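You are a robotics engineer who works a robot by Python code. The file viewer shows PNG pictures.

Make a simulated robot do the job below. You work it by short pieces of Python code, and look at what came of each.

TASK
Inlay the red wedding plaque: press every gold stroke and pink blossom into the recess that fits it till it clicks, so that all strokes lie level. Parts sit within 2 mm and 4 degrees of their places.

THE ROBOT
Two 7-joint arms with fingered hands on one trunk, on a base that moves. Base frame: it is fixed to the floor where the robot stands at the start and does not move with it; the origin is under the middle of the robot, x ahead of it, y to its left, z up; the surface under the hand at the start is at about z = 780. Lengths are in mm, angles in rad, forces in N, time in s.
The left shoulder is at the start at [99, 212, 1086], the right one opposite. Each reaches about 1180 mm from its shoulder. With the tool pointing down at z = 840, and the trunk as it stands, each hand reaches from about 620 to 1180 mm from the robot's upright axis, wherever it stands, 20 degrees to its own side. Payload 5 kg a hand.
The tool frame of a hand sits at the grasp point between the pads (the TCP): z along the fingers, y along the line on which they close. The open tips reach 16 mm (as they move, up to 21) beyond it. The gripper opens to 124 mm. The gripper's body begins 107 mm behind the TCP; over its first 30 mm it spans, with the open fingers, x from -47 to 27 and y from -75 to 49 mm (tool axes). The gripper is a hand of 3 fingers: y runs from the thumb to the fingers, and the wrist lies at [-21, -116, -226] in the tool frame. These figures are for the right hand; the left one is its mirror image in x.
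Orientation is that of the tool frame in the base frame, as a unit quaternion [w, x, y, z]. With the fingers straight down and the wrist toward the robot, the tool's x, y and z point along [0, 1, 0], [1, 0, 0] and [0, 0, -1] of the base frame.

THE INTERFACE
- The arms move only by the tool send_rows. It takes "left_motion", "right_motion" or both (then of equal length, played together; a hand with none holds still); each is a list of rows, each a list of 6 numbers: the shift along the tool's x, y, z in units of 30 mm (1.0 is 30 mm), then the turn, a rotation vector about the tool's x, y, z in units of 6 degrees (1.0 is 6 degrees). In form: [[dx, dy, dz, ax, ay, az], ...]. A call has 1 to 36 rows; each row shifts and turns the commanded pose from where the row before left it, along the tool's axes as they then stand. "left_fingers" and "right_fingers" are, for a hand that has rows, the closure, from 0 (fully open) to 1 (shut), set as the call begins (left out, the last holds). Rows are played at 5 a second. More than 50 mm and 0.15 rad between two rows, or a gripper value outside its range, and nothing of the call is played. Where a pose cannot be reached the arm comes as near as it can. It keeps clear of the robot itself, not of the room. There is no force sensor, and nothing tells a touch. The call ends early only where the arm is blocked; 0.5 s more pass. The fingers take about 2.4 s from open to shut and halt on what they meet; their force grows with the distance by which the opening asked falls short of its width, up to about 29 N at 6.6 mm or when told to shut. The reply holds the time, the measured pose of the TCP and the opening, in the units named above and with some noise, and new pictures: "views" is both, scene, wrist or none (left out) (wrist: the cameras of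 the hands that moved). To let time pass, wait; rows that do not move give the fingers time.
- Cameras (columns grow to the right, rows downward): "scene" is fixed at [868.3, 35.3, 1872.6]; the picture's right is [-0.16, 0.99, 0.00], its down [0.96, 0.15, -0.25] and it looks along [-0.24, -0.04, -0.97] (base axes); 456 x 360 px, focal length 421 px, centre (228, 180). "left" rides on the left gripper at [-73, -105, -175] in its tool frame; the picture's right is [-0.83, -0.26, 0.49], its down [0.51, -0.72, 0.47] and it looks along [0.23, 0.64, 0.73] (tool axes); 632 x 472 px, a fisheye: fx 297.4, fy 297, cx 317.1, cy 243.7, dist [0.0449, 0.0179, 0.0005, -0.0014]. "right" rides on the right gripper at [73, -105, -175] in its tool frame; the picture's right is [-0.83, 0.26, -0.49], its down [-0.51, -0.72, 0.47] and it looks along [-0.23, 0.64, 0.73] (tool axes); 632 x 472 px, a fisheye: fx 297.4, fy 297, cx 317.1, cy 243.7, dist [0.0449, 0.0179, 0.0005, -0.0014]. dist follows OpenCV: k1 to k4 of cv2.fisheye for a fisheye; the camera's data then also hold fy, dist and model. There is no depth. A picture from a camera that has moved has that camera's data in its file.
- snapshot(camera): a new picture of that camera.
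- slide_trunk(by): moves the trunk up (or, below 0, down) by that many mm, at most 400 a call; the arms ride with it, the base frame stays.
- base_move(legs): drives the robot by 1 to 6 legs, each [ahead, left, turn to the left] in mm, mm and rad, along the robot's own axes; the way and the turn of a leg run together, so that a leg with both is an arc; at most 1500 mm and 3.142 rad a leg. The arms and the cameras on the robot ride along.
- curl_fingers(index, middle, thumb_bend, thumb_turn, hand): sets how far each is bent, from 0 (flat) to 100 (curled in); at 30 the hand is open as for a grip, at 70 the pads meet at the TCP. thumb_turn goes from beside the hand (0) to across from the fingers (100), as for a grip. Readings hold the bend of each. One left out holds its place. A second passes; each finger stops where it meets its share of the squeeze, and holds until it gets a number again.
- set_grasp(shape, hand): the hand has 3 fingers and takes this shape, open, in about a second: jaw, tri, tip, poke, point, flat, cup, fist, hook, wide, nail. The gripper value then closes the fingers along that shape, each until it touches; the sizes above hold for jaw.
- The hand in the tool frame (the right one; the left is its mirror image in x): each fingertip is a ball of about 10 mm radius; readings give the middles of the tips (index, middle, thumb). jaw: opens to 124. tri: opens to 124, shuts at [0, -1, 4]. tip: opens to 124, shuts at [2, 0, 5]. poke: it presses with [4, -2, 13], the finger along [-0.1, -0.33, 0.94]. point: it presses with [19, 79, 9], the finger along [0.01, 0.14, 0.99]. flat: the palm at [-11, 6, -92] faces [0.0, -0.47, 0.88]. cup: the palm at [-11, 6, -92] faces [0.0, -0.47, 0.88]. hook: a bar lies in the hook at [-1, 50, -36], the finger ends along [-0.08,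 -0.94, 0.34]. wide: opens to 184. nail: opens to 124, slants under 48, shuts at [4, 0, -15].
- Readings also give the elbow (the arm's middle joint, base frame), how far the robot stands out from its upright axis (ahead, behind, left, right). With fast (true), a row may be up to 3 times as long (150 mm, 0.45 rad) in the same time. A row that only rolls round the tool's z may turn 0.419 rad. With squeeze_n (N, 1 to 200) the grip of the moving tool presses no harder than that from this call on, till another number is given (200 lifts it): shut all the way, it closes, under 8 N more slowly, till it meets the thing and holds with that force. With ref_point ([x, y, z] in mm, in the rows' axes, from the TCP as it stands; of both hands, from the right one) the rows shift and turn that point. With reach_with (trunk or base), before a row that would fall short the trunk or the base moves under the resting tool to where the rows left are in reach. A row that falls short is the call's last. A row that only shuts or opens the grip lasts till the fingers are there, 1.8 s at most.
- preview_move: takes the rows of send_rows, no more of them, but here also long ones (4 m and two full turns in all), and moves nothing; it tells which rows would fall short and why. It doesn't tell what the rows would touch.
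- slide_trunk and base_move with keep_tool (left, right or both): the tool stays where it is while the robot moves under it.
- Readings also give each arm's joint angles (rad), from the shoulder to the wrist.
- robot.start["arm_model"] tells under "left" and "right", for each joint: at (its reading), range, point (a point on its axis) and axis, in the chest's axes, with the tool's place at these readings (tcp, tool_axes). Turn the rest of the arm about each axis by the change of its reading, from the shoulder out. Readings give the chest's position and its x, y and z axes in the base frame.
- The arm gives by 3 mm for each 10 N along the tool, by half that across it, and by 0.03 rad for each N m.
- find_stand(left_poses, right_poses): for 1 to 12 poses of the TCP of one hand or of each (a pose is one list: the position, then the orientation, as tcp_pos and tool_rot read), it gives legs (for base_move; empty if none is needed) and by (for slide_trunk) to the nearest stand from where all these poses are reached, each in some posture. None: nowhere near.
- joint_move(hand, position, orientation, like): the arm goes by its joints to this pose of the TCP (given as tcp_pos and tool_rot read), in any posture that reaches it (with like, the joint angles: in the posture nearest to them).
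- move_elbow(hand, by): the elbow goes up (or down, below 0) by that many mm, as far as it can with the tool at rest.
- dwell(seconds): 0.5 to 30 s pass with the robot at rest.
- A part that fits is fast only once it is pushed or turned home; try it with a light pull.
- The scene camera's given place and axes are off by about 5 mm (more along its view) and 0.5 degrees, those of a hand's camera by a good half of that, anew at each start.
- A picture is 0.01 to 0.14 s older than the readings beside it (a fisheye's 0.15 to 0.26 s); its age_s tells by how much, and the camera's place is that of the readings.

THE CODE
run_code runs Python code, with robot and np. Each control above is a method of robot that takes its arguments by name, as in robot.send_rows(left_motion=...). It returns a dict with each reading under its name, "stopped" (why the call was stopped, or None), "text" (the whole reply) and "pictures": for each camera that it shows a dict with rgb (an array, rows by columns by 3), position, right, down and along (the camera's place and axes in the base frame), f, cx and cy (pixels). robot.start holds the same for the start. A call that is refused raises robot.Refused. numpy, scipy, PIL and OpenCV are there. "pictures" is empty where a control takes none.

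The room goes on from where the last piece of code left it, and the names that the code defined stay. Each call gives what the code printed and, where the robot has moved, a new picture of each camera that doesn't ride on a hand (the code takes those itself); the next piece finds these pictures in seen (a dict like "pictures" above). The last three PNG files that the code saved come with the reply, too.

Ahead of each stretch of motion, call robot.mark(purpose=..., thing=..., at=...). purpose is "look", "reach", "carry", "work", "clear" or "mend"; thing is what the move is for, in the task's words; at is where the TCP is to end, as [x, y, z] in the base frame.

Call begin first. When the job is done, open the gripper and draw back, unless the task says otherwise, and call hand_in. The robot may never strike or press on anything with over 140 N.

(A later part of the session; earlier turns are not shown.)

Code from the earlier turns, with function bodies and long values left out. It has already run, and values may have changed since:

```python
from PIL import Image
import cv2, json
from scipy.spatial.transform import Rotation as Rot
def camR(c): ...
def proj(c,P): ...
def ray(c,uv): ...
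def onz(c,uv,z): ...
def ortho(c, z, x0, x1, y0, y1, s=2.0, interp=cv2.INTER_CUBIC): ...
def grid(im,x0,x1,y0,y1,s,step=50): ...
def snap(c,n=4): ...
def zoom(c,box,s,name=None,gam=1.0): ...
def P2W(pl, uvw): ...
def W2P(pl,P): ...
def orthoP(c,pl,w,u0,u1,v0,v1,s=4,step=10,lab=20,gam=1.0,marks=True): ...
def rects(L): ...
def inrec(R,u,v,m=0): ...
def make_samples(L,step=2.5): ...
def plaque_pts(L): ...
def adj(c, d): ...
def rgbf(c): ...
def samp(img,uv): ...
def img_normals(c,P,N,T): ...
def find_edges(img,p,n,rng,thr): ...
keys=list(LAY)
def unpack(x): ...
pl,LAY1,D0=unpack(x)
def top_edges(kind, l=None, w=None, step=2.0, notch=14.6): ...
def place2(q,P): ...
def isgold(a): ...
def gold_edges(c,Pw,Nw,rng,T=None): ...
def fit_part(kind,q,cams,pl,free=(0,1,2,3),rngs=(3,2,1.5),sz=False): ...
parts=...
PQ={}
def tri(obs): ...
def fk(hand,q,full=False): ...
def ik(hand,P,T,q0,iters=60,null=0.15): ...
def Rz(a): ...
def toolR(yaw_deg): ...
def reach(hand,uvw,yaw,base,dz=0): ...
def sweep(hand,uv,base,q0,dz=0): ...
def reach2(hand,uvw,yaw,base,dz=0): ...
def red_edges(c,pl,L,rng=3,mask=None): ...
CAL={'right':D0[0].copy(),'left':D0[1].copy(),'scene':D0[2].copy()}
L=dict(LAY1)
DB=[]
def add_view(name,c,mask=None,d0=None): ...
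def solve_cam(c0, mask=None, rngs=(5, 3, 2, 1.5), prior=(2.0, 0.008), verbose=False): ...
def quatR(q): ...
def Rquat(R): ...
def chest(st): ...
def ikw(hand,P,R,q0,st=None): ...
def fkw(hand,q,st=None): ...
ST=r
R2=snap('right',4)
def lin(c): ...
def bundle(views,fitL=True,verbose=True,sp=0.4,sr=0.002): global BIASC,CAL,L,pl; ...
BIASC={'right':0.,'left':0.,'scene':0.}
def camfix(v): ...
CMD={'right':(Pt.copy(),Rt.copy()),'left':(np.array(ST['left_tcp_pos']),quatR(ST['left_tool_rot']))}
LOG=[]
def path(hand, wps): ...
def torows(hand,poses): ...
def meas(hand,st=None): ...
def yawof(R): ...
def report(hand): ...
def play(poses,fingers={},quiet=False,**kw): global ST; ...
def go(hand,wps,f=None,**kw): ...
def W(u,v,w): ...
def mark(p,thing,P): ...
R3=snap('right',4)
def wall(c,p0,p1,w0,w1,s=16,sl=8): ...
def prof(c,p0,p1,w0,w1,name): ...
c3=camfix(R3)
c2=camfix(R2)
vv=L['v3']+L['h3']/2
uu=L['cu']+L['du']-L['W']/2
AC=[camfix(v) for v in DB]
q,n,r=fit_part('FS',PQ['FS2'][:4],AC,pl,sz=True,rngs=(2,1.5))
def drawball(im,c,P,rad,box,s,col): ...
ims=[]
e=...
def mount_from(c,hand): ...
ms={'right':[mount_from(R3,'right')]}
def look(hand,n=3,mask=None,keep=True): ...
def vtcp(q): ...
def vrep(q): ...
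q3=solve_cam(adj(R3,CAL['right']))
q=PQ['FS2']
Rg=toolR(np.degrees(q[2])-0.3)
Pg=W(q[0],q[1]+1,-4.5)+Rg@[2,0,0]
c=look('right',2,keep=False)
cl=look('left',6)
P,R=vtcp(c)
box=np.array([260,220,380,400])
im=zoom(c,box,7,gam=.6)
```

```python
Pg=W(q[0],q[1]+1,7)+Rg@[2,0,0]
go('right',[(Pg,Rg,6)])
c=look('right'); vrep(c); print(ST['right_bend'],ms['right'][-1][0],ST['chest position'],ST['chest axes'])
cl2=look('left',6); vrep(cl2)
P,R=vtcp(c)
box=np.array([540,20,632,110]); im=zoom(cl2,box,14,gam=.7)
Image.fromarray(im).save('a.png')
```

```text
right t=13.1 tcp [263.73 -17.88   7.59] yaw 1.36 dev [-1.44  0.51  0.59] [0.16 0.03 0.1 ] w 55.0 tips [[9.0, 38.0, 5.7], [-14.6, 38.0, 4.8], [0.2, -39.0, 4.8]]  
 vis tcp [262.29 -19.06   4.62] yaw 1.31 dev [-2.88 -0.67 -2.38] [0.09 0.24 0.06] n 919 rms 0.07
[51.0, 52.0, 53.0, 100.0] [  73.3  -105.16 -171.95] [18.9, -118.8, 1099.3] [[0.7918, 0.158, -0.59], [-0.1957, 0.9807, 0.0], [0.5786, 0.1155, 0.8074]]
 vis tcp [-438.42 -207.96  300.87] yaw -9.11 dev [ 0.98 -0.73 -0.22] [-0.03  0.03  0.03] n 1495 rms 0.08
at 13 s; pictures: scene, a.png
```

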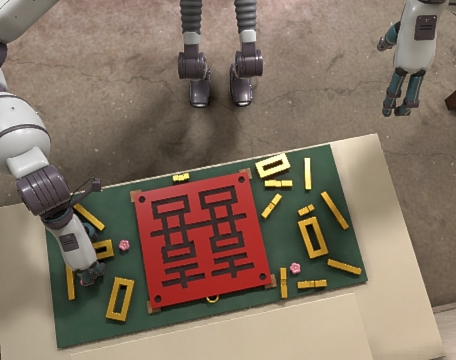

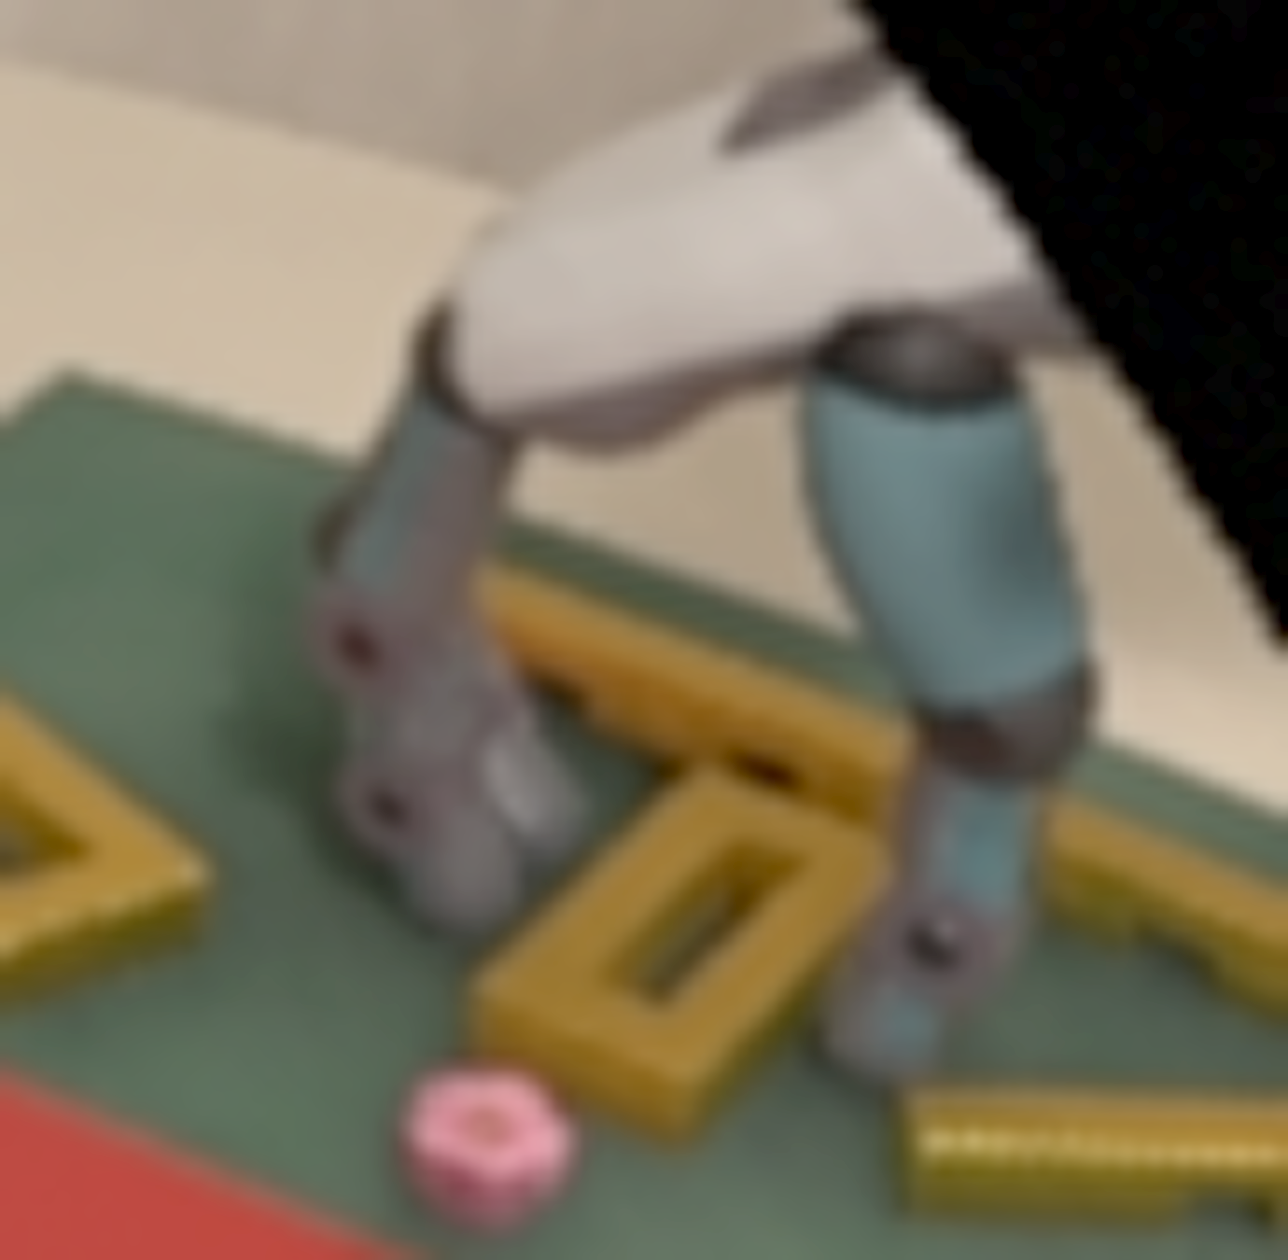

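```python
def dwell(s=0.5):
    global ST
    ST=robot.dwell(seconds=s); return ST
del DB[-2:]; del DB[-2:]   # pictures taken under load or in motion
dwell(); report('right')
c=look('right'); vrep(c); print(ST['right_bend'],ms['right'][-1][0],ST['chest position'],c['raw']['age_s'])
cl2=look('left',6); vrep(cl2); print(ms['left'])
P,R=vtcp(c)
box=np.array([540,20,632,110]); im=zoom(cl2,box,14,gam=.7)
for tp in ST['right_fingertips']: drawball(im,cl2,P+R@tp,10,box,14,(255,0,0))
Image.fromarray(im).save('a.png')
box=np.array([260,220,380,400]); im=zoom(c,box,7,gam=.6)
for tp in ST['right_fingertips']: drawball(im,c,P+R@tp,10,box,7,(255,0,0))
Image.fromarray(im).save('b.png')
```

```text
right t=13.6 tcp [263.95 -17.86   7.79] yaw 1.36 dev [-1.22  0.53  0.79] [ 0.09 -0.06  0.1 ] w 55.9 tips [[8.7, 37.6, 5.4], [-14.6, 38.0, 4.8], [0.2, -39.0, 4.8]]  
 vis tcp [262.31 -19.03   5.71] yaw 1.33 dev [-2.86 -0.63 -1.29] [ 0.14 -0.07  0.08] n 923 rms 0.07
[52.0, 52.0, 53.0, 100.0] [  73.12 -105.25 -171.89] [18.9, -118.8, 1099.4] 0.228
 vis tcp [-437.99 -207.67  301.13] yaw -9.10 dev [ 1.42 -0.44  0.05] [0.01 0.05 0.04] n 1492 rms 0.09
[(array([ -72.63, -103.15, -174.82]), array([[-0.83,  0.51,  0.23],
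       [-0.26, -0.72,  0.64],
       [ 0.49,  0.47,  0.73]])), (array([ -71.26, -104.78, -175.7 ]), array([[-0.83,  0.51,  0.23],
       [-0.26, -0.72,  0.64],
       [ 0.49,  0.47,  0.73]])), (array([ -71.36, -104.8 , -175.7 ]), array([[-0.83,  0.51,  0.23],
       [-0.26, -0.72,  0.64],
       [ 0.49,  0.47,  0.73]]))]
at 14 s; pictures: scene, a.png, b.png
```

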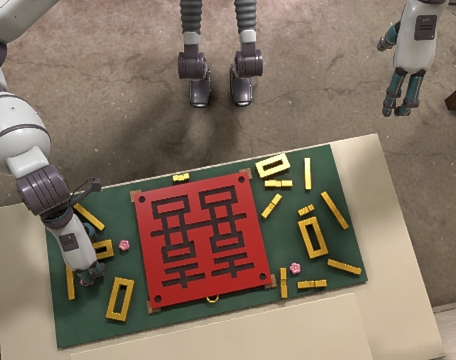

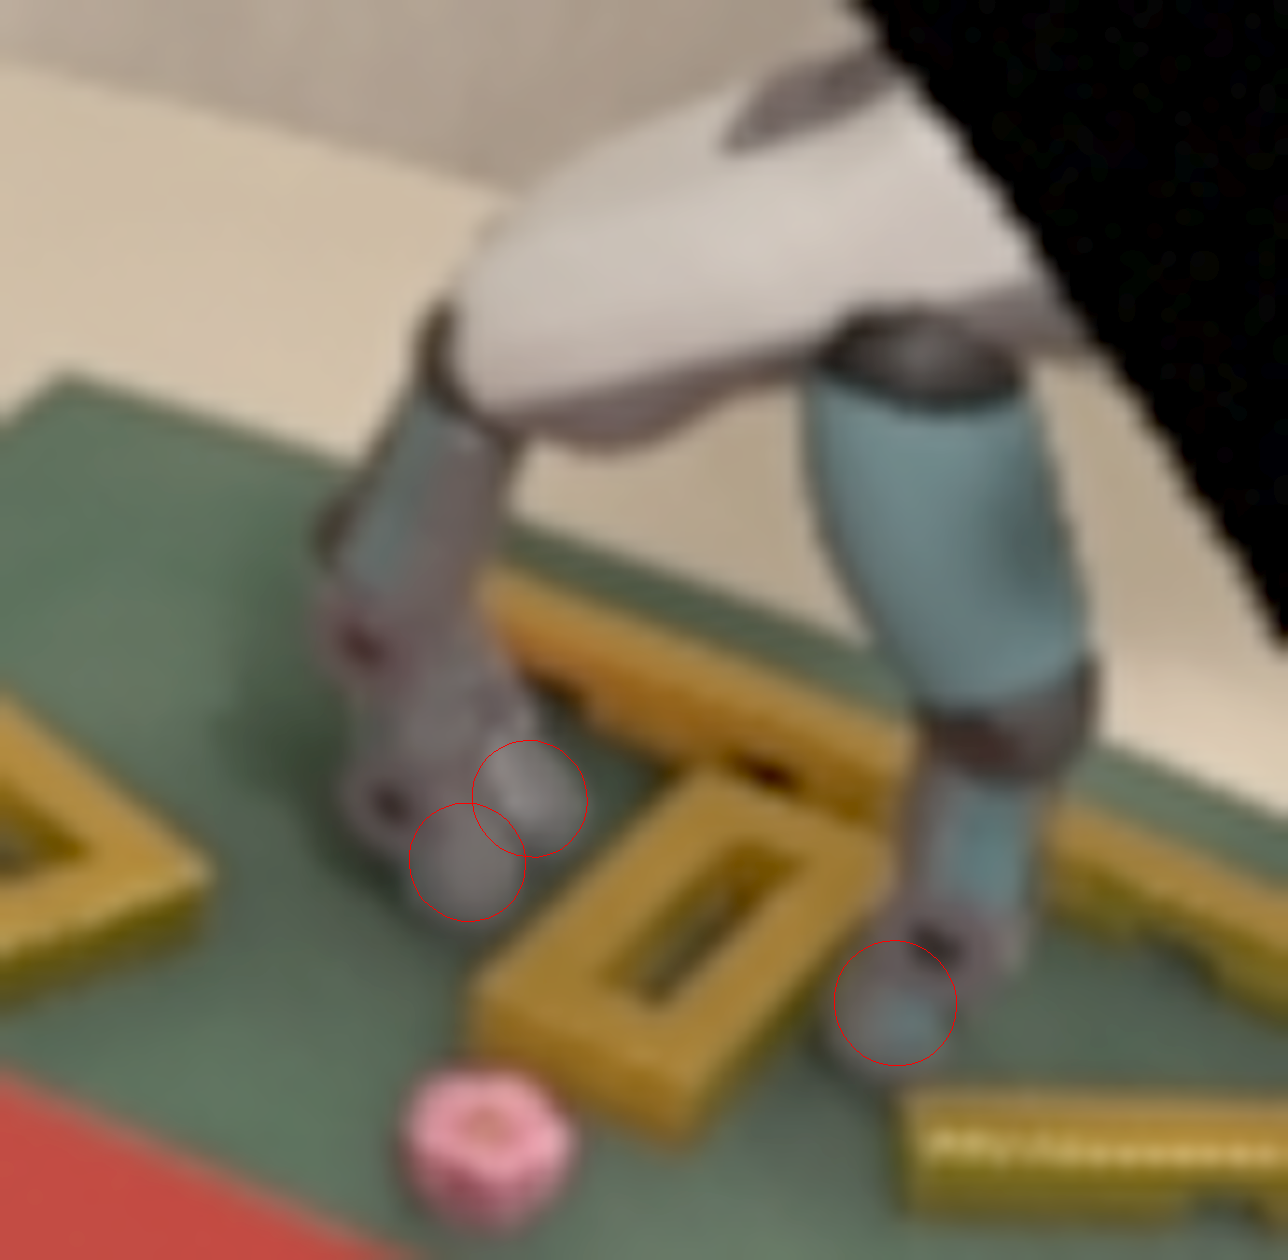

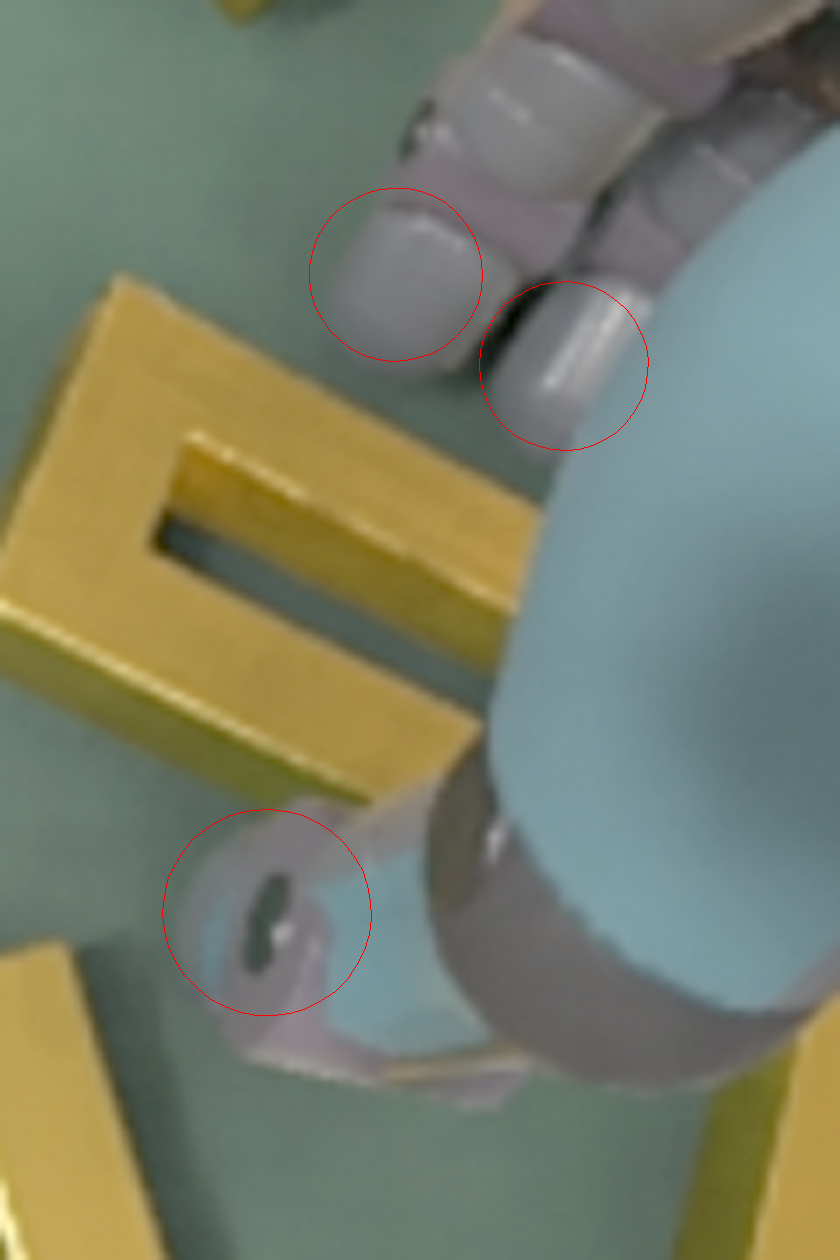

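```python
def vtcp(q):
    hand=q['cam']; t=np.array([73. if hand=='right' else -73.,-105,-175]); A=np.mean([m[1] for m in ms[hand]],0); u,s,vt=np.linalg.svd(A); A=u@vt
    c0=dict(position=t,right=A[:,0],down=A[:,1],along=A[:,2]); c1=adj(c0,CAL[hand])
    R=camR(q).T@camR(c1); P=q['position']-R@c1['position']; return P,R
P,R=vtcp(c); vrep(c)
zr=lambda x,y:(260+(x+.5)/7-.5,220+(y+.5)/7-.5)
zl=lambda x,y:(540+(x+.5)/14-.5,20+(y+.5)/14-.5)
for nm,a,b in [('index tip',(418,292),(468,876)),('index DIP cap',(420,130),(388,803)),('thumb IP cap',(268,922),(935,945)),('frame corner top',(120,275),(472,990)),('blossom',None,None)][:4]:
    X,rr=tri([(c,zr(*a)),(cl2,zl(*b))]); print(nm,W2P(pl,X),'tool',R.T@(X-P),rr)
S1=snap('scene',6); zoom(S1,(30,190,130,320),11,'a.png',.7)
zoom(cl2,(530,0,632,110),12,'b.png',.55)
for l in LOG: print(l[1],l[5],l[8])
```

```text
vis tcp [262.65 -19.16   3.86] yaw 1.33 dev [-2.53 -0.77 -3.14] [ 0.14 -0.07  0.08] n 923 rms 0.07
index tip [257.67  21.24  -5.32] tool [ 4.02 40.49  9.26] [array([-0.7,  0.9]), array([-0.2, -0.3])]
index DIP cap [246.35  30.72  10.31] tool [15.14 50.25 -6.33] [array([ 0.2, -0.2]), array([0.1, 0.1])]
thumb IP cap [256.55 -65.95  19.18] tool [  7.21 -46.61 -15.41] [array([ 0.1, -0.2]), array([0., 0.])]
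frame corner top [224.4    0.55  -2.68] tool [37.76 20.58  6.65] [array([-0.,  0.]), array([-0., -0.])]
10.8 [[7.6, 37.0, 5.2], [-14.6, 38.0, 4.8], [-0.4, -40.0, 3.7]] [1.754, 1.002, -1.028, 1.696, 1.086, -1.162, 0.449]
12.3 [[7.6, 37.0, 5.2], [-14.6, 38.0, 4.8], [-0.2, -38.6, 3.0]] [1.719, 0.995, -1.028, 1.686, 1.059, -1.134, 0.461]
13.1 [[9.0, 38.0, 5.7], [-14.6, 38.0, 4.8], [0.2, -39.0, 4.8]] [1.723, 0.997, -1.026, 1.691, 1.058, -1.141, 0.463]
at 14 s; pictures: a.png, b.png
```

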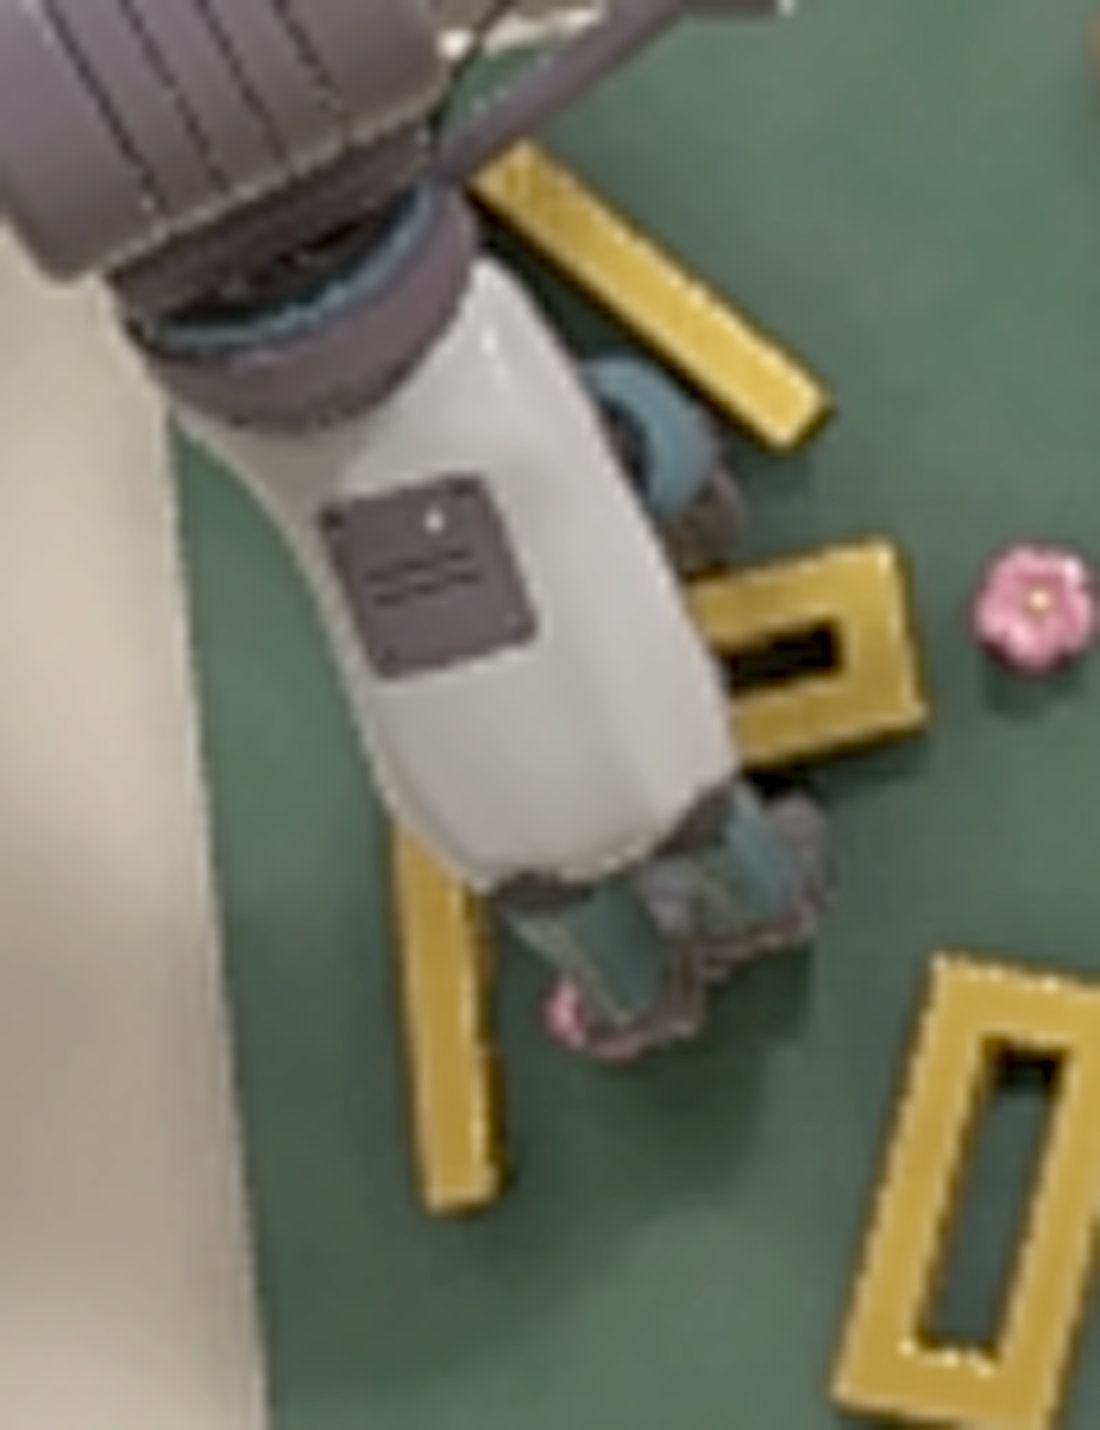

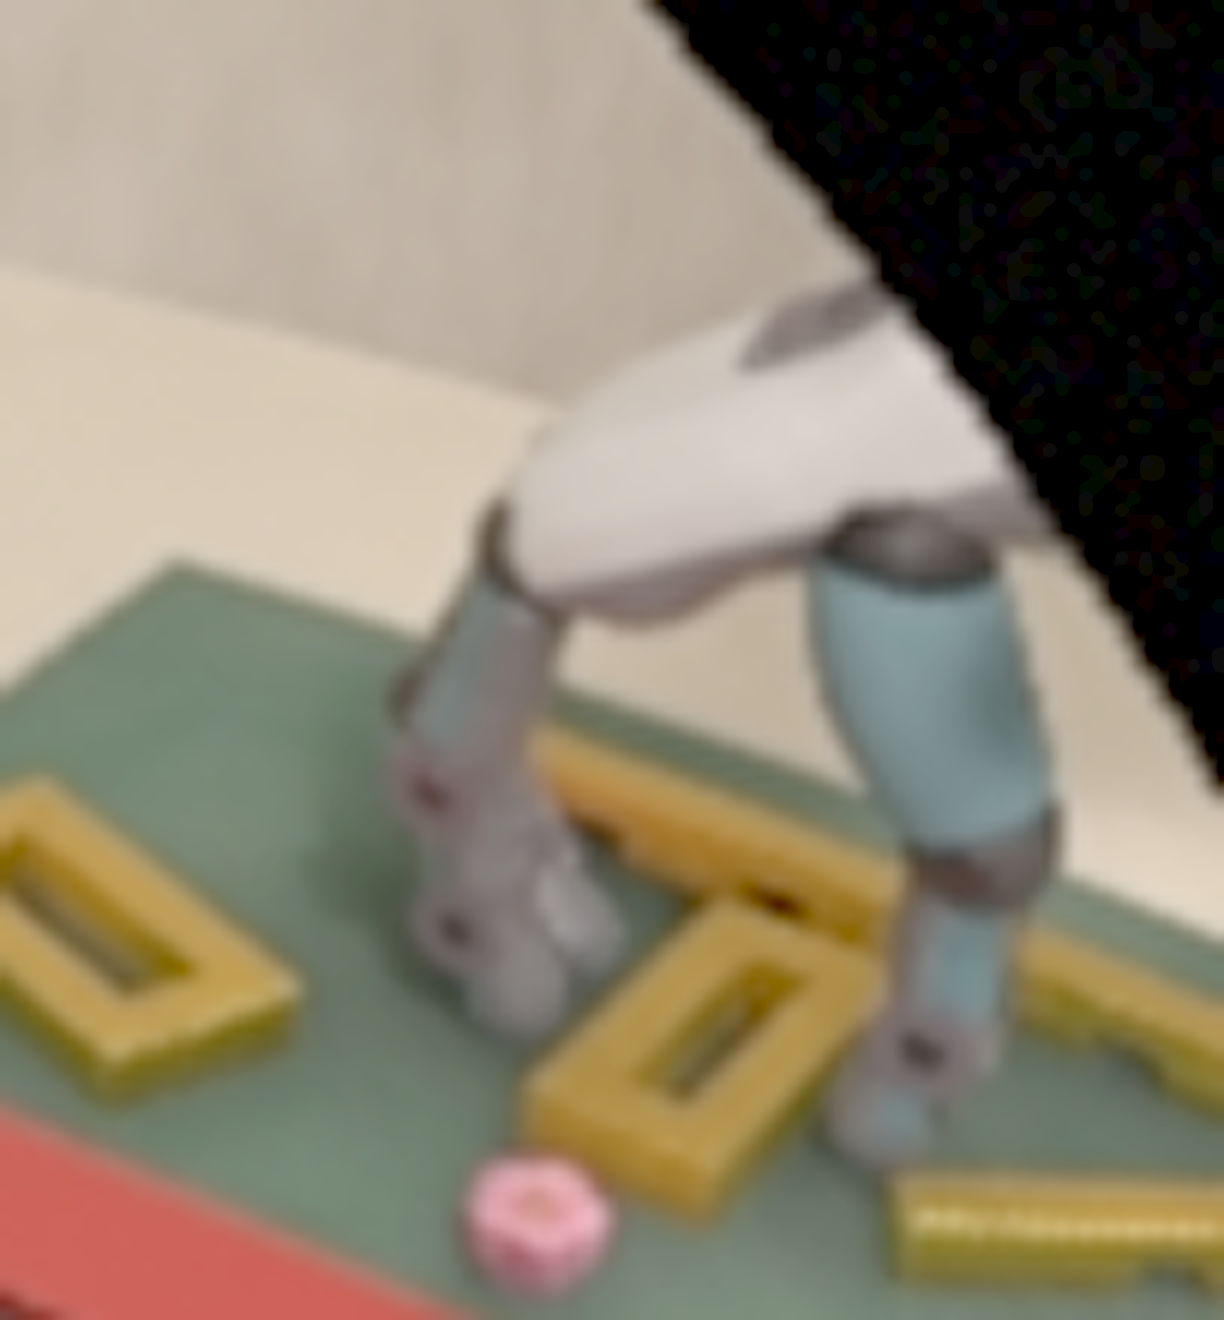

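```python
Pg=CMD['right'][0]+[0,0,0.8]
go('right',[(Pg,Rg,6),(Pg,Rg),(Pg,Rg)],f=1.0,squeeze_n=15)
dwell(); report('right')
cg=look('right',4); vrep(cg); print(ST['right_bend'])
qq,n,r=fit_part('FS',PQ['FS2'][:4],[cg],pl,free=(0,1,2),rngs=(4,3,2,1.5),sz=False); print(qq,np.degrees(qq[2]),n,r,PQ['FS2'])
P,R=vtcp(cg)
box=np.array([240,220,380,400]); im=zoom(cg,box,7,gam=.6)
for tp in ST['right_fingertips']: drawball(im,cg,P+R@tp,10,box,7,(255,0,0))
Image.fromarray(im).save('b.png')
cl2=look('left',6,keep=False); zoom(cl2,(540,20,632,110),12,'a.png',.6);
```

```text
right t=15.3 tcp [265.12 -17.87   7.39] yaw 1.36 dev [-0.05  0.52 -0.41] [ 0.09 -0.06  0.1 ] w 37.6 tips [[9.4, 27.8, 4.1], [-15.6, 29.2, 4.5], [0.3, -29.2, 2.9]]  
right t=15.8 tcp [265.09 -17.96   7.29] yaw 1.36 dev [-0.09  0.43 -0.51] [0.16 0.03 0.1 ] w 37.3 tips [[9.4, 27.8, 4.1], [-15.7, 27.6, 5.4], [0.3, -29.2, 2.9]]  
 vis tcp [263.58 -19.32   5.02] yaw 1.33 dev [-1.59 -0.93 -2.78] [ 0.2  -0.09  0.07] n 924 rms 0.07
[58.0, 58.0, 58.0, 100.0]
[266.41 -15.84   0.01  -2.85   0.     0.  ] 0.5541586628082309 [107] 0.10825417404683103 [267.17 -19.35   0.03  -2.85   1.03   0.4 ]
at 16 s; pictures: scene, b.png, a.png
```

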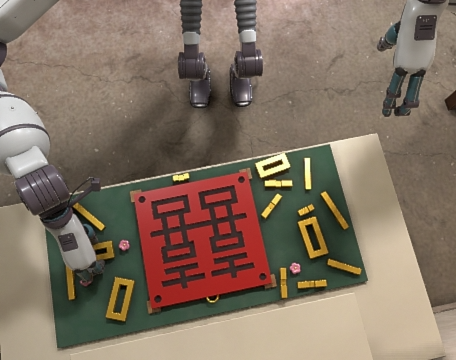

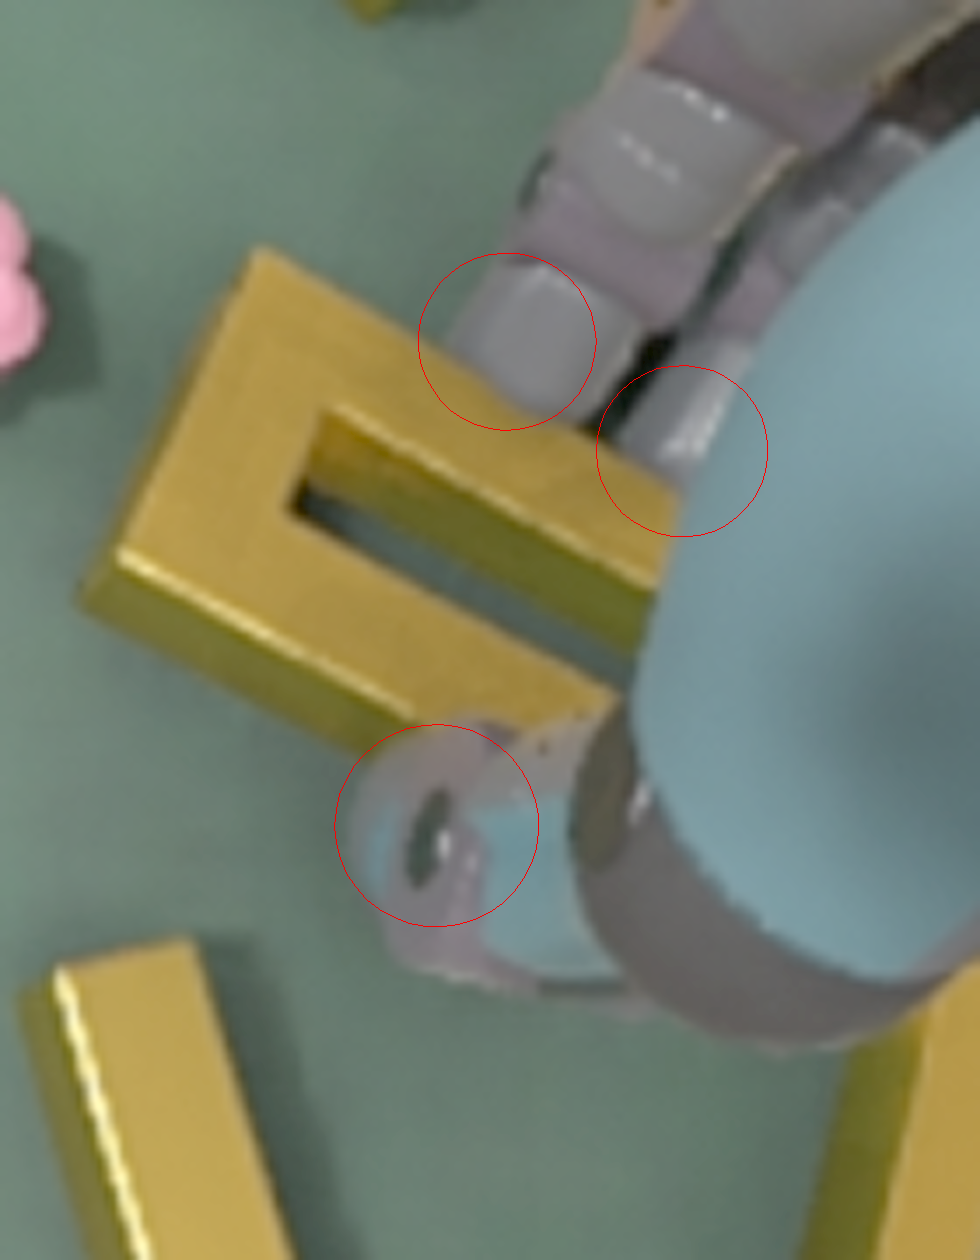

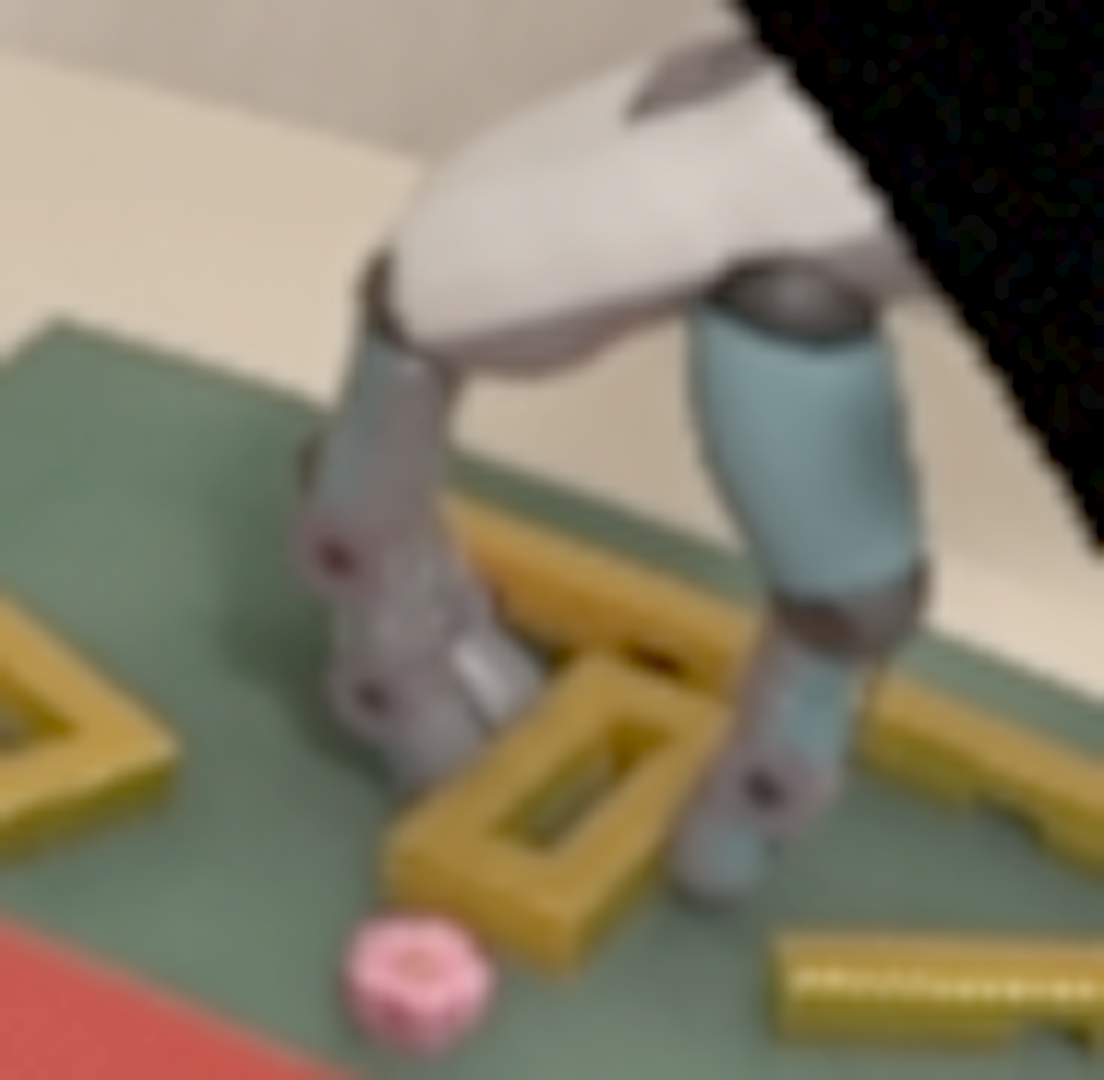

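```python
L={k:v/1.005 for k,v in L.items()}; print({k:round(float(v),2) for k,v in L.items()})
import inspect
EXTRA={}   # known camera-to-TCP facts: hand -> list of (tool axis, value of mount error, sd)
def bundle(views,fitL=False,verbose=True,sp=0.8,sr=0.0015,passes=2):
    global pl,L,CAL,BIASC
    cams=['right','left','scene']; ks=[k for k in keys if k not in('cu',)] if fitL else []
    nk=len(ks); nv=len(views)
    for it in range(passes):
        x0=np.r_[pl,[L[k] for k in ks],np.concatenate([CAL[c] for c in cams]),[BIASC[c] for c in cams]]
        ng=len(x0); H=np.zeros((ng+6*nv,)*2); g=np.zeros(ng+6*nv); rms=[]
        for j,v in enumerate(views):
            ci=cams.index(v['cam']); ca=adj(adj(v,CAL[v['cam']]),v['d'])
            if it==0:
                q=solve_cam(adj(v,CAL[v['cam']]),v['mask']); v['d']=q['dd']; ca=q
            e,n,ok=red_edges(ca,pl,L,1.5,v['mask']); P0=plaque_pts(L)[0][ok]
            def f(x,d):
                if fitL: LL=dict(L); LL.update(zip(ks,x[4:4+nk])); P=P2W(x[:4],plaque_pts(LL)[0][ok])
                else: P=P2W(x[:4],P0)
                return np.sum((proj(adj(adj(v,x[4+nk+6*ci:4+nk+6*ci+6]),d),P)-e[ok])*n[ok],1)-x[4+nk+18+ci]
            r0=f(x0,v['d']); J=np.zeros((len(r0),ng+6))
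            for i in list(range(4+nk))+list(range(4+nk+6*ci,4+nk+6*ci+6))+[4+nk+18+ci]:
                xx=x0.copy(); xx[i]+=1e-5; J[:,i]=(f(xx,v['d'])-r0)/1e-5
            for i in range(6):
                dd=v['d'].copy(); dd[i]+=1e-5; J[:,ng+i]=(f(x0,dd)-r0)/1e-5
            w=1/(1+(r0/0.4)**2)/0.5**2; idx=np.r_[np.arange(ng),ng+6*j+np.arange(6)]
            H[np.ix_(idx,idx)]+=J.T@(J*w[:,None]); g[idx]+=J.T@(w*r0); rms.append(np.median(np.abs(r0))*1.48)
            A=np.eye(6)
            sg=np.array([sp*v.get('sf',1)]*3+[sr]*3) if v['cam']!='scene' else np.array([.01]*3+[1e-5]*3)
            A=A/sg[:,None]; ii=ng+6*j+np.arange(6); H[np.ix_(ii,ii)]+=A.T@A; g[ii]+=A.T@A@v['d']
        for ci,c in enumerate(cams):
            sg=np.array([2.5,2.5,5]+[.004]*3) if c!='scene' else np.array([5,5,10]+[.008]*3); ii=4+nk+6*ci+np.arange(6)
            H[ii,ii]+=1/sg**2; g[ii]+=CAL[c]/sg**2; i=4+nk+18+ci; H[i,i]+=1/.3**2; g[i]+=BIASC[c]/.3**2
            for a,val,sd in EXTRA.get(c,[]):
                H[np.ix_(ii,ii)]+=np.outer(a,a)/sd**2; g[ii]+=a*(a@CAL[c]-val)/sd**2
        C=np.linalg.inv(H+1e-9*np.eye(len(H))); dx=-C@g; x=x0+dx[:ng]
        pl=x[:4]; L=dict(L); L.update(zip(ks,x[4:4+nk]))
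        for ci,c in enumerate(cams): CAL[c]=x[4+nk+6*ci:4+nk+6*ci+6]; BIASC[c]=x[4+nk+18+ci]
        for j,v in enumerate(views): v['d']=v['d']+dx[ng+6*j:ng+6*j+6]
    if verbose:
        sd=np.sqrt(np.diag(C))
        print('pl',pl[:3],round(np.degrees(pl[3]),3),'sd',sd[:3],'rms',np.array(rms)[-10:],'bias',{k:round(float(v),2) for k,v in BIASC.items()})
        if fitL: print({k:round(float(v),2) for k,v in L.items()})
        for ci,c in enumerate(cams): print(c,CAL[c][:3],np.degrees(CAL[c][3:]),'sd',sd[4+nk+6*ci:4+nk+6*ci+3])
        for v in views[-10:]:
            d=v['d']; print(' ',v['cam'],d[:3]@camR(v),np.degrees(d[3:])@camR(v))
bundle(DB); bundle(DB)
def refit_parts(names,views):
    AC=[camfix(v) for v in views]
    for k in names:
        kind=parts[k][0]; q,n,r=fit_part(kind,PQ[k][:4],AC,pl,sz=True,rngs=(3,2,1.5)); PQ[k]=q
        print(k,q[:2],round(np.degrees(q[2]),1),q[3:],n,round(r,2))
for k in PQ: PQ[k][:2]/=1.005
refit_parts(parts,DB[:8])
def resolve(q):
    c=q['raw']; q2=solve_cam(adj(c,CAL[c['cam']]),c['mask']); q2['raw']=c; return q2
cg=resolve(cg); vrep(cg); report('right')
```

```text
{'PU': 150.06, 'PV': 145.38, 'hu': 130.93, 'hv': 126.1, 'hr': 9.17, 'cu': 61.95, 'W': 14.79, 'v1': 94.1, 'l1': 108.81, 'vt': 115.16, 'v2': 66.11, 'l2': 84.8, 'v3': 25.1, 'h3': 42.79, 'l3': 84.77, 'du': 22.0, 'v4': -31.93, 'l4': 248.77, 'v5': -92.01, 'h5': 48.86, 'l5': 96.7}
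pl [761.03 -40.79 802.23] 20.483 sd [2.03 1.65 2.52] rms [0.11 0.11 0.1  0.08 0.09 0.1  0.07 0.07 0.09 0.07] bias {'right': 0.18, 'left': 0.21, 'scene': 0.22}
right [ 0.78  0.95 -3.28] [0.37 0.1  0.46] sd [1.74 1.68 2.77]
left [-0.35 -1.63  5.6 ] [ 0.03 -0.12 -0.07] sd [1.83 1.65 2.81]
scene [3.9  4.07 2.93] [-0.19  0.38  0.1 ] sd [3.39 3.43 2.34]
  left [0.31 0.27 0.25] [-0.1   0.03 -0.05]
  right [-0.03 -1.69 -0.49] [-0.11 -0.13  0.01]
  left [-0.27 -0.27  0.37] [ 0.07 -0.06 -0.02]
  right [ 0.28 -0.9   0.03] [ 0.17 -0.1  -0.06]
  left [-0.15  0.5   0.09] [ 0.01 -0.    0.06]
  scene [ 0.  0. -0.] [ 0. -0. -0.]
  right [1.41 0.27 0.87] [-0.04  0.08  0.  ]
  right [-0.62  0.49  0.07] [-0.    0.06  0.02]
  left [ 0.62 -0.25 -0.5 ] [0.03 0.05 0.03]
  right [-1.36  1.56 -0.34] [0.03 0.03 0.03]
pl [761.03 -40.79 802.23] 20.483 sd [2.03 1.65 2.52] rms [0.11 0.11 0.1  0.08 0.09 0.1  0.07 0.07 0.09 0.07] bias {'right': 0.18, 'left': 0.21, 'scene': 0.22}
right [ 0.78  0.95 -3.28] [0.37 0.1  0.46] sd [1.74 1.68 2.77]
left [-0.34 -1.63  5.61] [ 0.03 -0.12 -0.07] sd [1.83 1.65 2.81]
scene [3.92 4.05 2.93] [-0.19  0.38  0.1 ] sd [3.39 3.43 2.34]
  left [0.32 0.27 0.25] [-0.1   0.03 -0.05]
  right [-0.03 -1.69 -0.49] [-0.1  -0.13  0.01]
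  left [-0.27 -0.26  0.37] [ 0.07 -0.06 -0.02]
  right [ 0.28 -0.9   0.03] [ 0.17 -0.1  -0.06]
  left [-0.15  0.5   0.09] [ 0.01 -0.    0.06]
  scene [ 0.  0. -0.] [ 0. -0. -0.]
  right [1.41 0.27 0.87] [-0.04  0.08  0.  ]
  right [-0.62  0.49  0.07] [-0.    0.06  0.02]
  left [ 0.62 -0.25 -0.5 ] [0.03 0.05 0.03]
  right [-1.36  1.56 -0.34] [0.03 0.03 0.03]
H2a [-335.36  144.05] -29.1 [-2.68  0.57  1.24] [0, 98, 95, 98, 4, 98, 98, 0] 0.14
Va [-246.41  167.99] -7.5 [-2.93 -0.9   0.66] [68, 69, 63, 54, 52, 54, 79, 21] 0.16
Vb [-178.63  150.69] 79.2 [-2.58  0.01  0.28] [68, 67, 67, 62, 64, 63, 80, 58] 0.11
FL1 [-277.18   57.03] 95.2 [-2.52  0.9   0.76] [27, 232, 232, 232, 19, 232, 232, 0] 0.1
H1a [-349.58    0.74] 108.7 [-2.19  0.62  0.65] [0, 122, 39, 122, 0, 122, 122, 0] 0.09
Sa [-277.65  -14.62] 14.1 [-2.68  0.63  0.72] [0, 47, 48, 47, 0, 47, 42, 0] 0.11
Vc [-193.17  -43.4 ] 40.7 [-2.83 -0.24  0.36] [40, 80, 80, 80, 0, 79, 79, 0] 0.09
Vd [-224.52  -97.86] -11.3 [-2.82 -0.97  0.77] [0, 80, 74, 80, 0, 79, 62, 0] 0.1
H2b [-305.56 -108.32] 77.8 [-2.39  0.62 -0.  ] [0, 98, 0, 98, 0, 98, 23, 0] 0.05
FS1 [-220.91 -148.58] 9.1 [-2.55  0.3   0.47] [0, 196, 96, 196, 0, 196, 0, 0] 0.07
Sb [  22.48 -165.95] -1.0 [-3.25  0.34  0.24] [48, 48, 48, 47, 0, 48, 43, 0] 0.16
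FL2 [221.5  107.11] 67.7 [-2.52  0.93  0.31] [232, 225, 198, 227, 232, 227, 232, 232] 0.12
FS2 [265.8  -19.28] 1.5 [-2.82  0.6   0.29] [98, 196, 20, 192, 182, 194, 185, 135] 0.12
LB [334.38 -39.81] 88.8 [-2.57  0.96  1.02] [76, 179, 101, 156, 70, 156, 262, 79] 0.15
H1b [ 274.34 -114.22] -50.5 [-3.48  0.24  0.33] [54, 62, 70, 57, 101, 59, 91, 86] 0.16
 vis tcp [265.43 -19.2    3.98] yaw 1.34 dev [-0.97 -0.39 -1.9 ] [ 0.13 -0.07  0.07] n 924 rms 0.07
right t=15.8 tcp [266.31 -18.38   5.37] yaw 1.37 dev [-0.09  0.43 -0.51] [0.16 0.03 0.1 ] w 37.3 tips [[9.4, 27.8, 4.1], [-15.7, 27.6, 5.4], [0.3, -29.2, 2.9]]
at 16 s; pictures: none, as the robot has not moved
```

```python
def mountA(hand):
    A=np.mean([m[1] for m in ms[hand]],0); u,s,vt=np.linalg.svd(A); return u@vt
def toolerr(hand): return mountA(hand)@CAL[hand][:3]
def set_extra(hand,te,sd=(.3,.3,.3)):
    A=mountA(hand); EXTRA[hand]=[(np.r_[A[i],0,0,0],te[i],sd[i]) for i in range(3) if sd[i]]
print(toolerr('right'))
set_extra('right',toolerr('right')+np.array([3.,-3.8,-4.0]),(1.,.5,.5))
bundle(DB); cg=resolve(cg); vrep(cg); print(toolerr('right'),toolerr('left'))
DIM={'V':(71.2,14),'S':(41.2,14),'H1':(108,14),'H2':(84,14),'LB':(248,14),'FS':(84,42),'FL':(96,48)}
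HS=14.7  # side face between the chamfers
WTOP=-2.7
def model_pts(kind,step=1.5):
    P,N=top_edges(kind,step=step); T=np.cross(N,[0,0,1.]); typ=np.zeros(len(P))
    l,w=DIM[kind]; B=[];BN=[];BT=[]
    for s in (-1,1):
        for x in np.linspace(-l/2+3,l/2-3,int(l/step)):
            if kind=='H1' and abs(x)<10: continue
            if kind=='LB' and min(abs(abs(x)-40),abs(abs(x)-84))<10: continue
            B.append((x,s*w/2,-HS)); BN.append((0,s,0)); BT.append((1,0,0))
        for y in np.linspace(-w/2+2.5,w/2-2.5,max(6,int(w/step))):
            B.append((s*l/2,y,-HS)); BN.append((s,0,0)); BT.append((0,1,0))
    B=np.array(B,float)
    return dict(P=np.r_[P,B],N=np.r_[N,np.tile([0,0,1.],(len(B),1))],T=np.r_[T,np.array(BT,float)],F=np.r_[-N,np.array(BN,float)],typ=np.r_[typ,np.ones(len(B))])
MP={k:model_pts(k) for k in DIM}
def pose_from_q(q):
    R=Rz(pl[3]-np.pi/2+q[2]); return P2W(pl,[q[0],q[1],q[3]]),R
RP=lambda: Rz(pl[3]-np.pi/2)
def pose_str(X):
    e=Rot.from_matrix(RP().T@X[1]).as_euler('ZYX',degrees=True); p=W2P(pl,X[0])
    return 'u %.2f v %.2f w %.2f yaw %.2f pitch %.2f roll %.2f'%(*p,*e)
def goldish(a): return (a[:,0]>70)&(a[:,1]>0.58*a[:,0])&(a[:,2]<0.62*a[:,1])&(a[:,0]>=0.98*a[:,1])
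def part_edges(c,kind,X,rng,sel=None):
    M=MP[kind]; Pw=X[0]+M['P']@X[1].T; Nw=M['N']@X[1].T; Tw=M['T']@X[1].T; Fw=M['F']@X[1].T
    p,n,sc=img_normals(c,Pw,Nw,Tw); im=rgbf(c); vd=c['position']-Pw; vd/=np.linalg.norm(vd,axis=1,keepdims=True); face=np.sum(vd*Fw,1)
    e=p.copy(); ok=np.zeros(len(p),bool); t=M['typ']==0; b=~t&(face>0.2)
    e[t],ok[t],g=find_edges(np.ascontiguousarray(im[...,1]),p[t],n[t],rng,7)
    a=samp(im,(e+2.4*n)[:,None])[:,0]; o=samp(im,(e-3*n)[:,None])[:,0]
    ok[t]&=goldish(a[t])
    grey=(np.abs(o[:,0]-o[:,1])<0.16*o[:,1]+3)&(o[:,2]>0.88*o[:,1])&(o[:,1]>60)&(o[:,0]>0.95*o[:,1])
    ok[t]&=~grey[t]
    if b.any():
        e[b],ok[b],g=find_edges(np.ascontiguousarray(im[...,1]-im[...,2]),p[b],n[b],rng,3.5)
        a=samp(im,(e+2.4*n)[:,None])[:,0]; ok[b]&=(a[b,2]<0.62*a[b,1])&(a[b,0]>0.9*a[b,1])
    h,w=im.shape[:2]; ok&=(e[:,0]>4)&(e[:,0]<w-5)&(e[:,1]>4)&(e[:,1]<h-5)
    if sel is not None: ok&=sel
    bias=np.where(t,np.where(face>0.1,EB[0],EB[1]),EB[2]); sg=np.where(t,.25,.5)
    return e,n,ok,bias,sg
EB=[0.3,0.2,0.0]
def fit6(kind,X0,cams,sig=(3,3,3,3,3,3),rngs=(3,2,1.5),sels=None,ret=False):
    # sig: prior in the part's own axes (mm, mm, mm, deg about x, y, z)
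    M=MP[kind]; d=np.zeros(6); sg=np.array(sig,float); sg[3:]=np.radians(sg[3:])
    mk=lambda d:(X0[0]+X0[1]@d[:3],X0[1]@Rot.from_rotvec(d[3:]).as_matrix())
    for rng in rngs:
        E=[part_edges(c,kind,mk(d),rng,None if sels is None else sels[i]) for i,c in enumerate(cams)]
        def rr(d):
            X=mk(d); Pw=X[0]+M['P']@X[1].T
            return np.concatenate([(np.sum((proj(c,Pw[ok])-e[ok])*n[ok],1)-b[ok])/s[ok] for c,(e,n,ok,b,s) in zip(cams,E)])
        for it in range(5):
            r=rr(d); J=np.stack([(rr(d+1e-5*np.eye(6)[i])-r)/1e-5 for i in range(6)],1); w=1/(1+(r/1.5)**2)/6
            H=J.T@(J*w[:,None])+np.diag(1/sg**2); d=d-np.linalg.solve(H,J.T@(w*r)+d/sg**2)
    sd=np.sqrt(np.diag(np.linalg.inv(H))); sd[3:]=np.degrees(sd[3:])
    info=dict(E=E,sd=sd,n=[int(e[2].sum()) for e in E],rms=float(np.median(np.abs(r))*1.48*.25) if len(r) else 0,d=d)
    return mk(d),info
def overlay(c,kind,X,E=None,s=7,pad=25,gam=.7,extra=None):
    M=MP[kind]; p=proj(c,X[0]+M['P']@X[1].T); h,w=c['rgb'].shape[:2]
    box=np.array([max(0,p[:,0].min()-pad),max(0,p[:,1].min()-pad),min(w,p[:,0].max()+pad),min(h,p[:,1].max()+pad)]).astype(int)
    s=min(s,1300//max(box[2]-box[0],box[3]-box[1])); im=zoom(c,box,s,gam=gam); z=lambda p:np.round((p-box[:2]+.5)*s-.5).astype(int)
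    for i,a in enumerate(z(p)):
        good=E is not None and E[2][i]
        cv2.circle(im,tuple(map(int,a)),1,(0,0,255) if good else (255,255,255),-1 if good else 1) if (good or i%2==0 and M['typ'][i]==0) else None
    if extra is not None:
        for a in z(proj(c,extra)): cv2.circle(im,tuple(map(int,a)),1,(0,255,0),-1)
    return im
X0=pose_from_q([265.2,-15.8,0.01,WTOP])
cl2=resolve(cl2)
for sg in [(3,3,.01,.01,.01,3),(3,3,3,3,3,3)]:
  for cams in ([cg],[cg,cl2]):
    X,inf=fit6('FS',X0,cams,sg); print(pose_str(X),inf['n'],round(inf['rms'],2),inf['sd'])
im=overlay(cg,'FS',X,inf['E'][0]); Image.fromarray(im).save('a.png')
P,R=vtcp(cg); box=np.array([240,220,380,400]); im=zoom(cg,box,5,gam=.6)
for tp in ST['right_fingertips']: drawball(im,cg,P+R@tp,10,box,5,(255,0,0))
Image.fromarray(im).save('b.png')
```

```text
[-0.36 -2.58 -2.33]
pl [757.11 -40.07 806.1 ] 20.423 sd [0.73 0.88 0.6 ] rms [0.11 0.11 0.1  0.08 0.09 0.1  0.07 0.07 0.09 0.07] bias {'right': 0.18, 'left': 0.21, 'scene': 0.22}
right [-0.1   0.62 -9.  ] [0.34 0.13 0.5 ] sd [0.76 0.6  0.52]
left [-2.76 -0.14  1.07] [ 0.06 -0.1  -0.03] sd [1.17 0.96 1.14]
scene [ 4.67  1.38 -0.04] [-0.09  0.41  0.16] sd [3.3  3.15 0.8 ]
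  left [ 0.07 -0.38  0.31] [-0.1   0.03 -0.06]
  right [-0.04 -2.12 -0.51] [-0.11 -0.13  0.  ]
  left [-0.33 -0.16  0.41] [ 0.07 -0.06 -0.02]
  right [ 0.36 -0.79 -0.01] [ 0.17 -0.1  -0.06]
  left [-0.2   0.61  0.14] [ 0.01 -0.    0.05]
  scene [ 0.  0. -0.] [ 0. -0. -0.]
  right [1.48 0.38 0.83] [-0.04  0.08  0.  ]
  right [-0.55  0.55  0.04] [-0.    0.06  0.02]
  left [ 0.57 -0.15 -0.46] [0.04 0.05 0.03]
  right [-1.29  1.62 -0.37] [0.03 0.03 0.03]
 vis tcp [267.44 -15.41   0.08] yaw 1.40 dev [-1.02 -0.3  -1.94] [ 0.13 -0.06  0.07] n 924 rms 0.07
[ 1.87 -6.24 -6.24] [ 2.47  1.52 -0.64]
u 265.48 v -15.79 w -2.70 yaw 0.43 pitch -0.00 roll -0.00 [164] 0.25 [0.09 0.08 0.01 0.01 0.01 0.21]
u 265.50 v -15.76 w -2.70 yaw 0.35 pitch 0.00 roll -0.00 [164, 256] 0.26 [0.08 0.07 0.01 0.01 0.01 0.19]
u 265.71 v -14.60 w -4.71 yaw 0.75 pitch 0.49 roll -0.01 [167] 0.14 [0.2  0.63 1.05 0.57 0.76 0.43]
u 265.46 v -15.80 w -2.64 yaw 0.46 pitch 0.14 roll -0.95 [164, 255] 0.23 [0.11 0.17 0.26 0.33 0.3  0.23]
at 16 s; pictures: a.png, b.png
```

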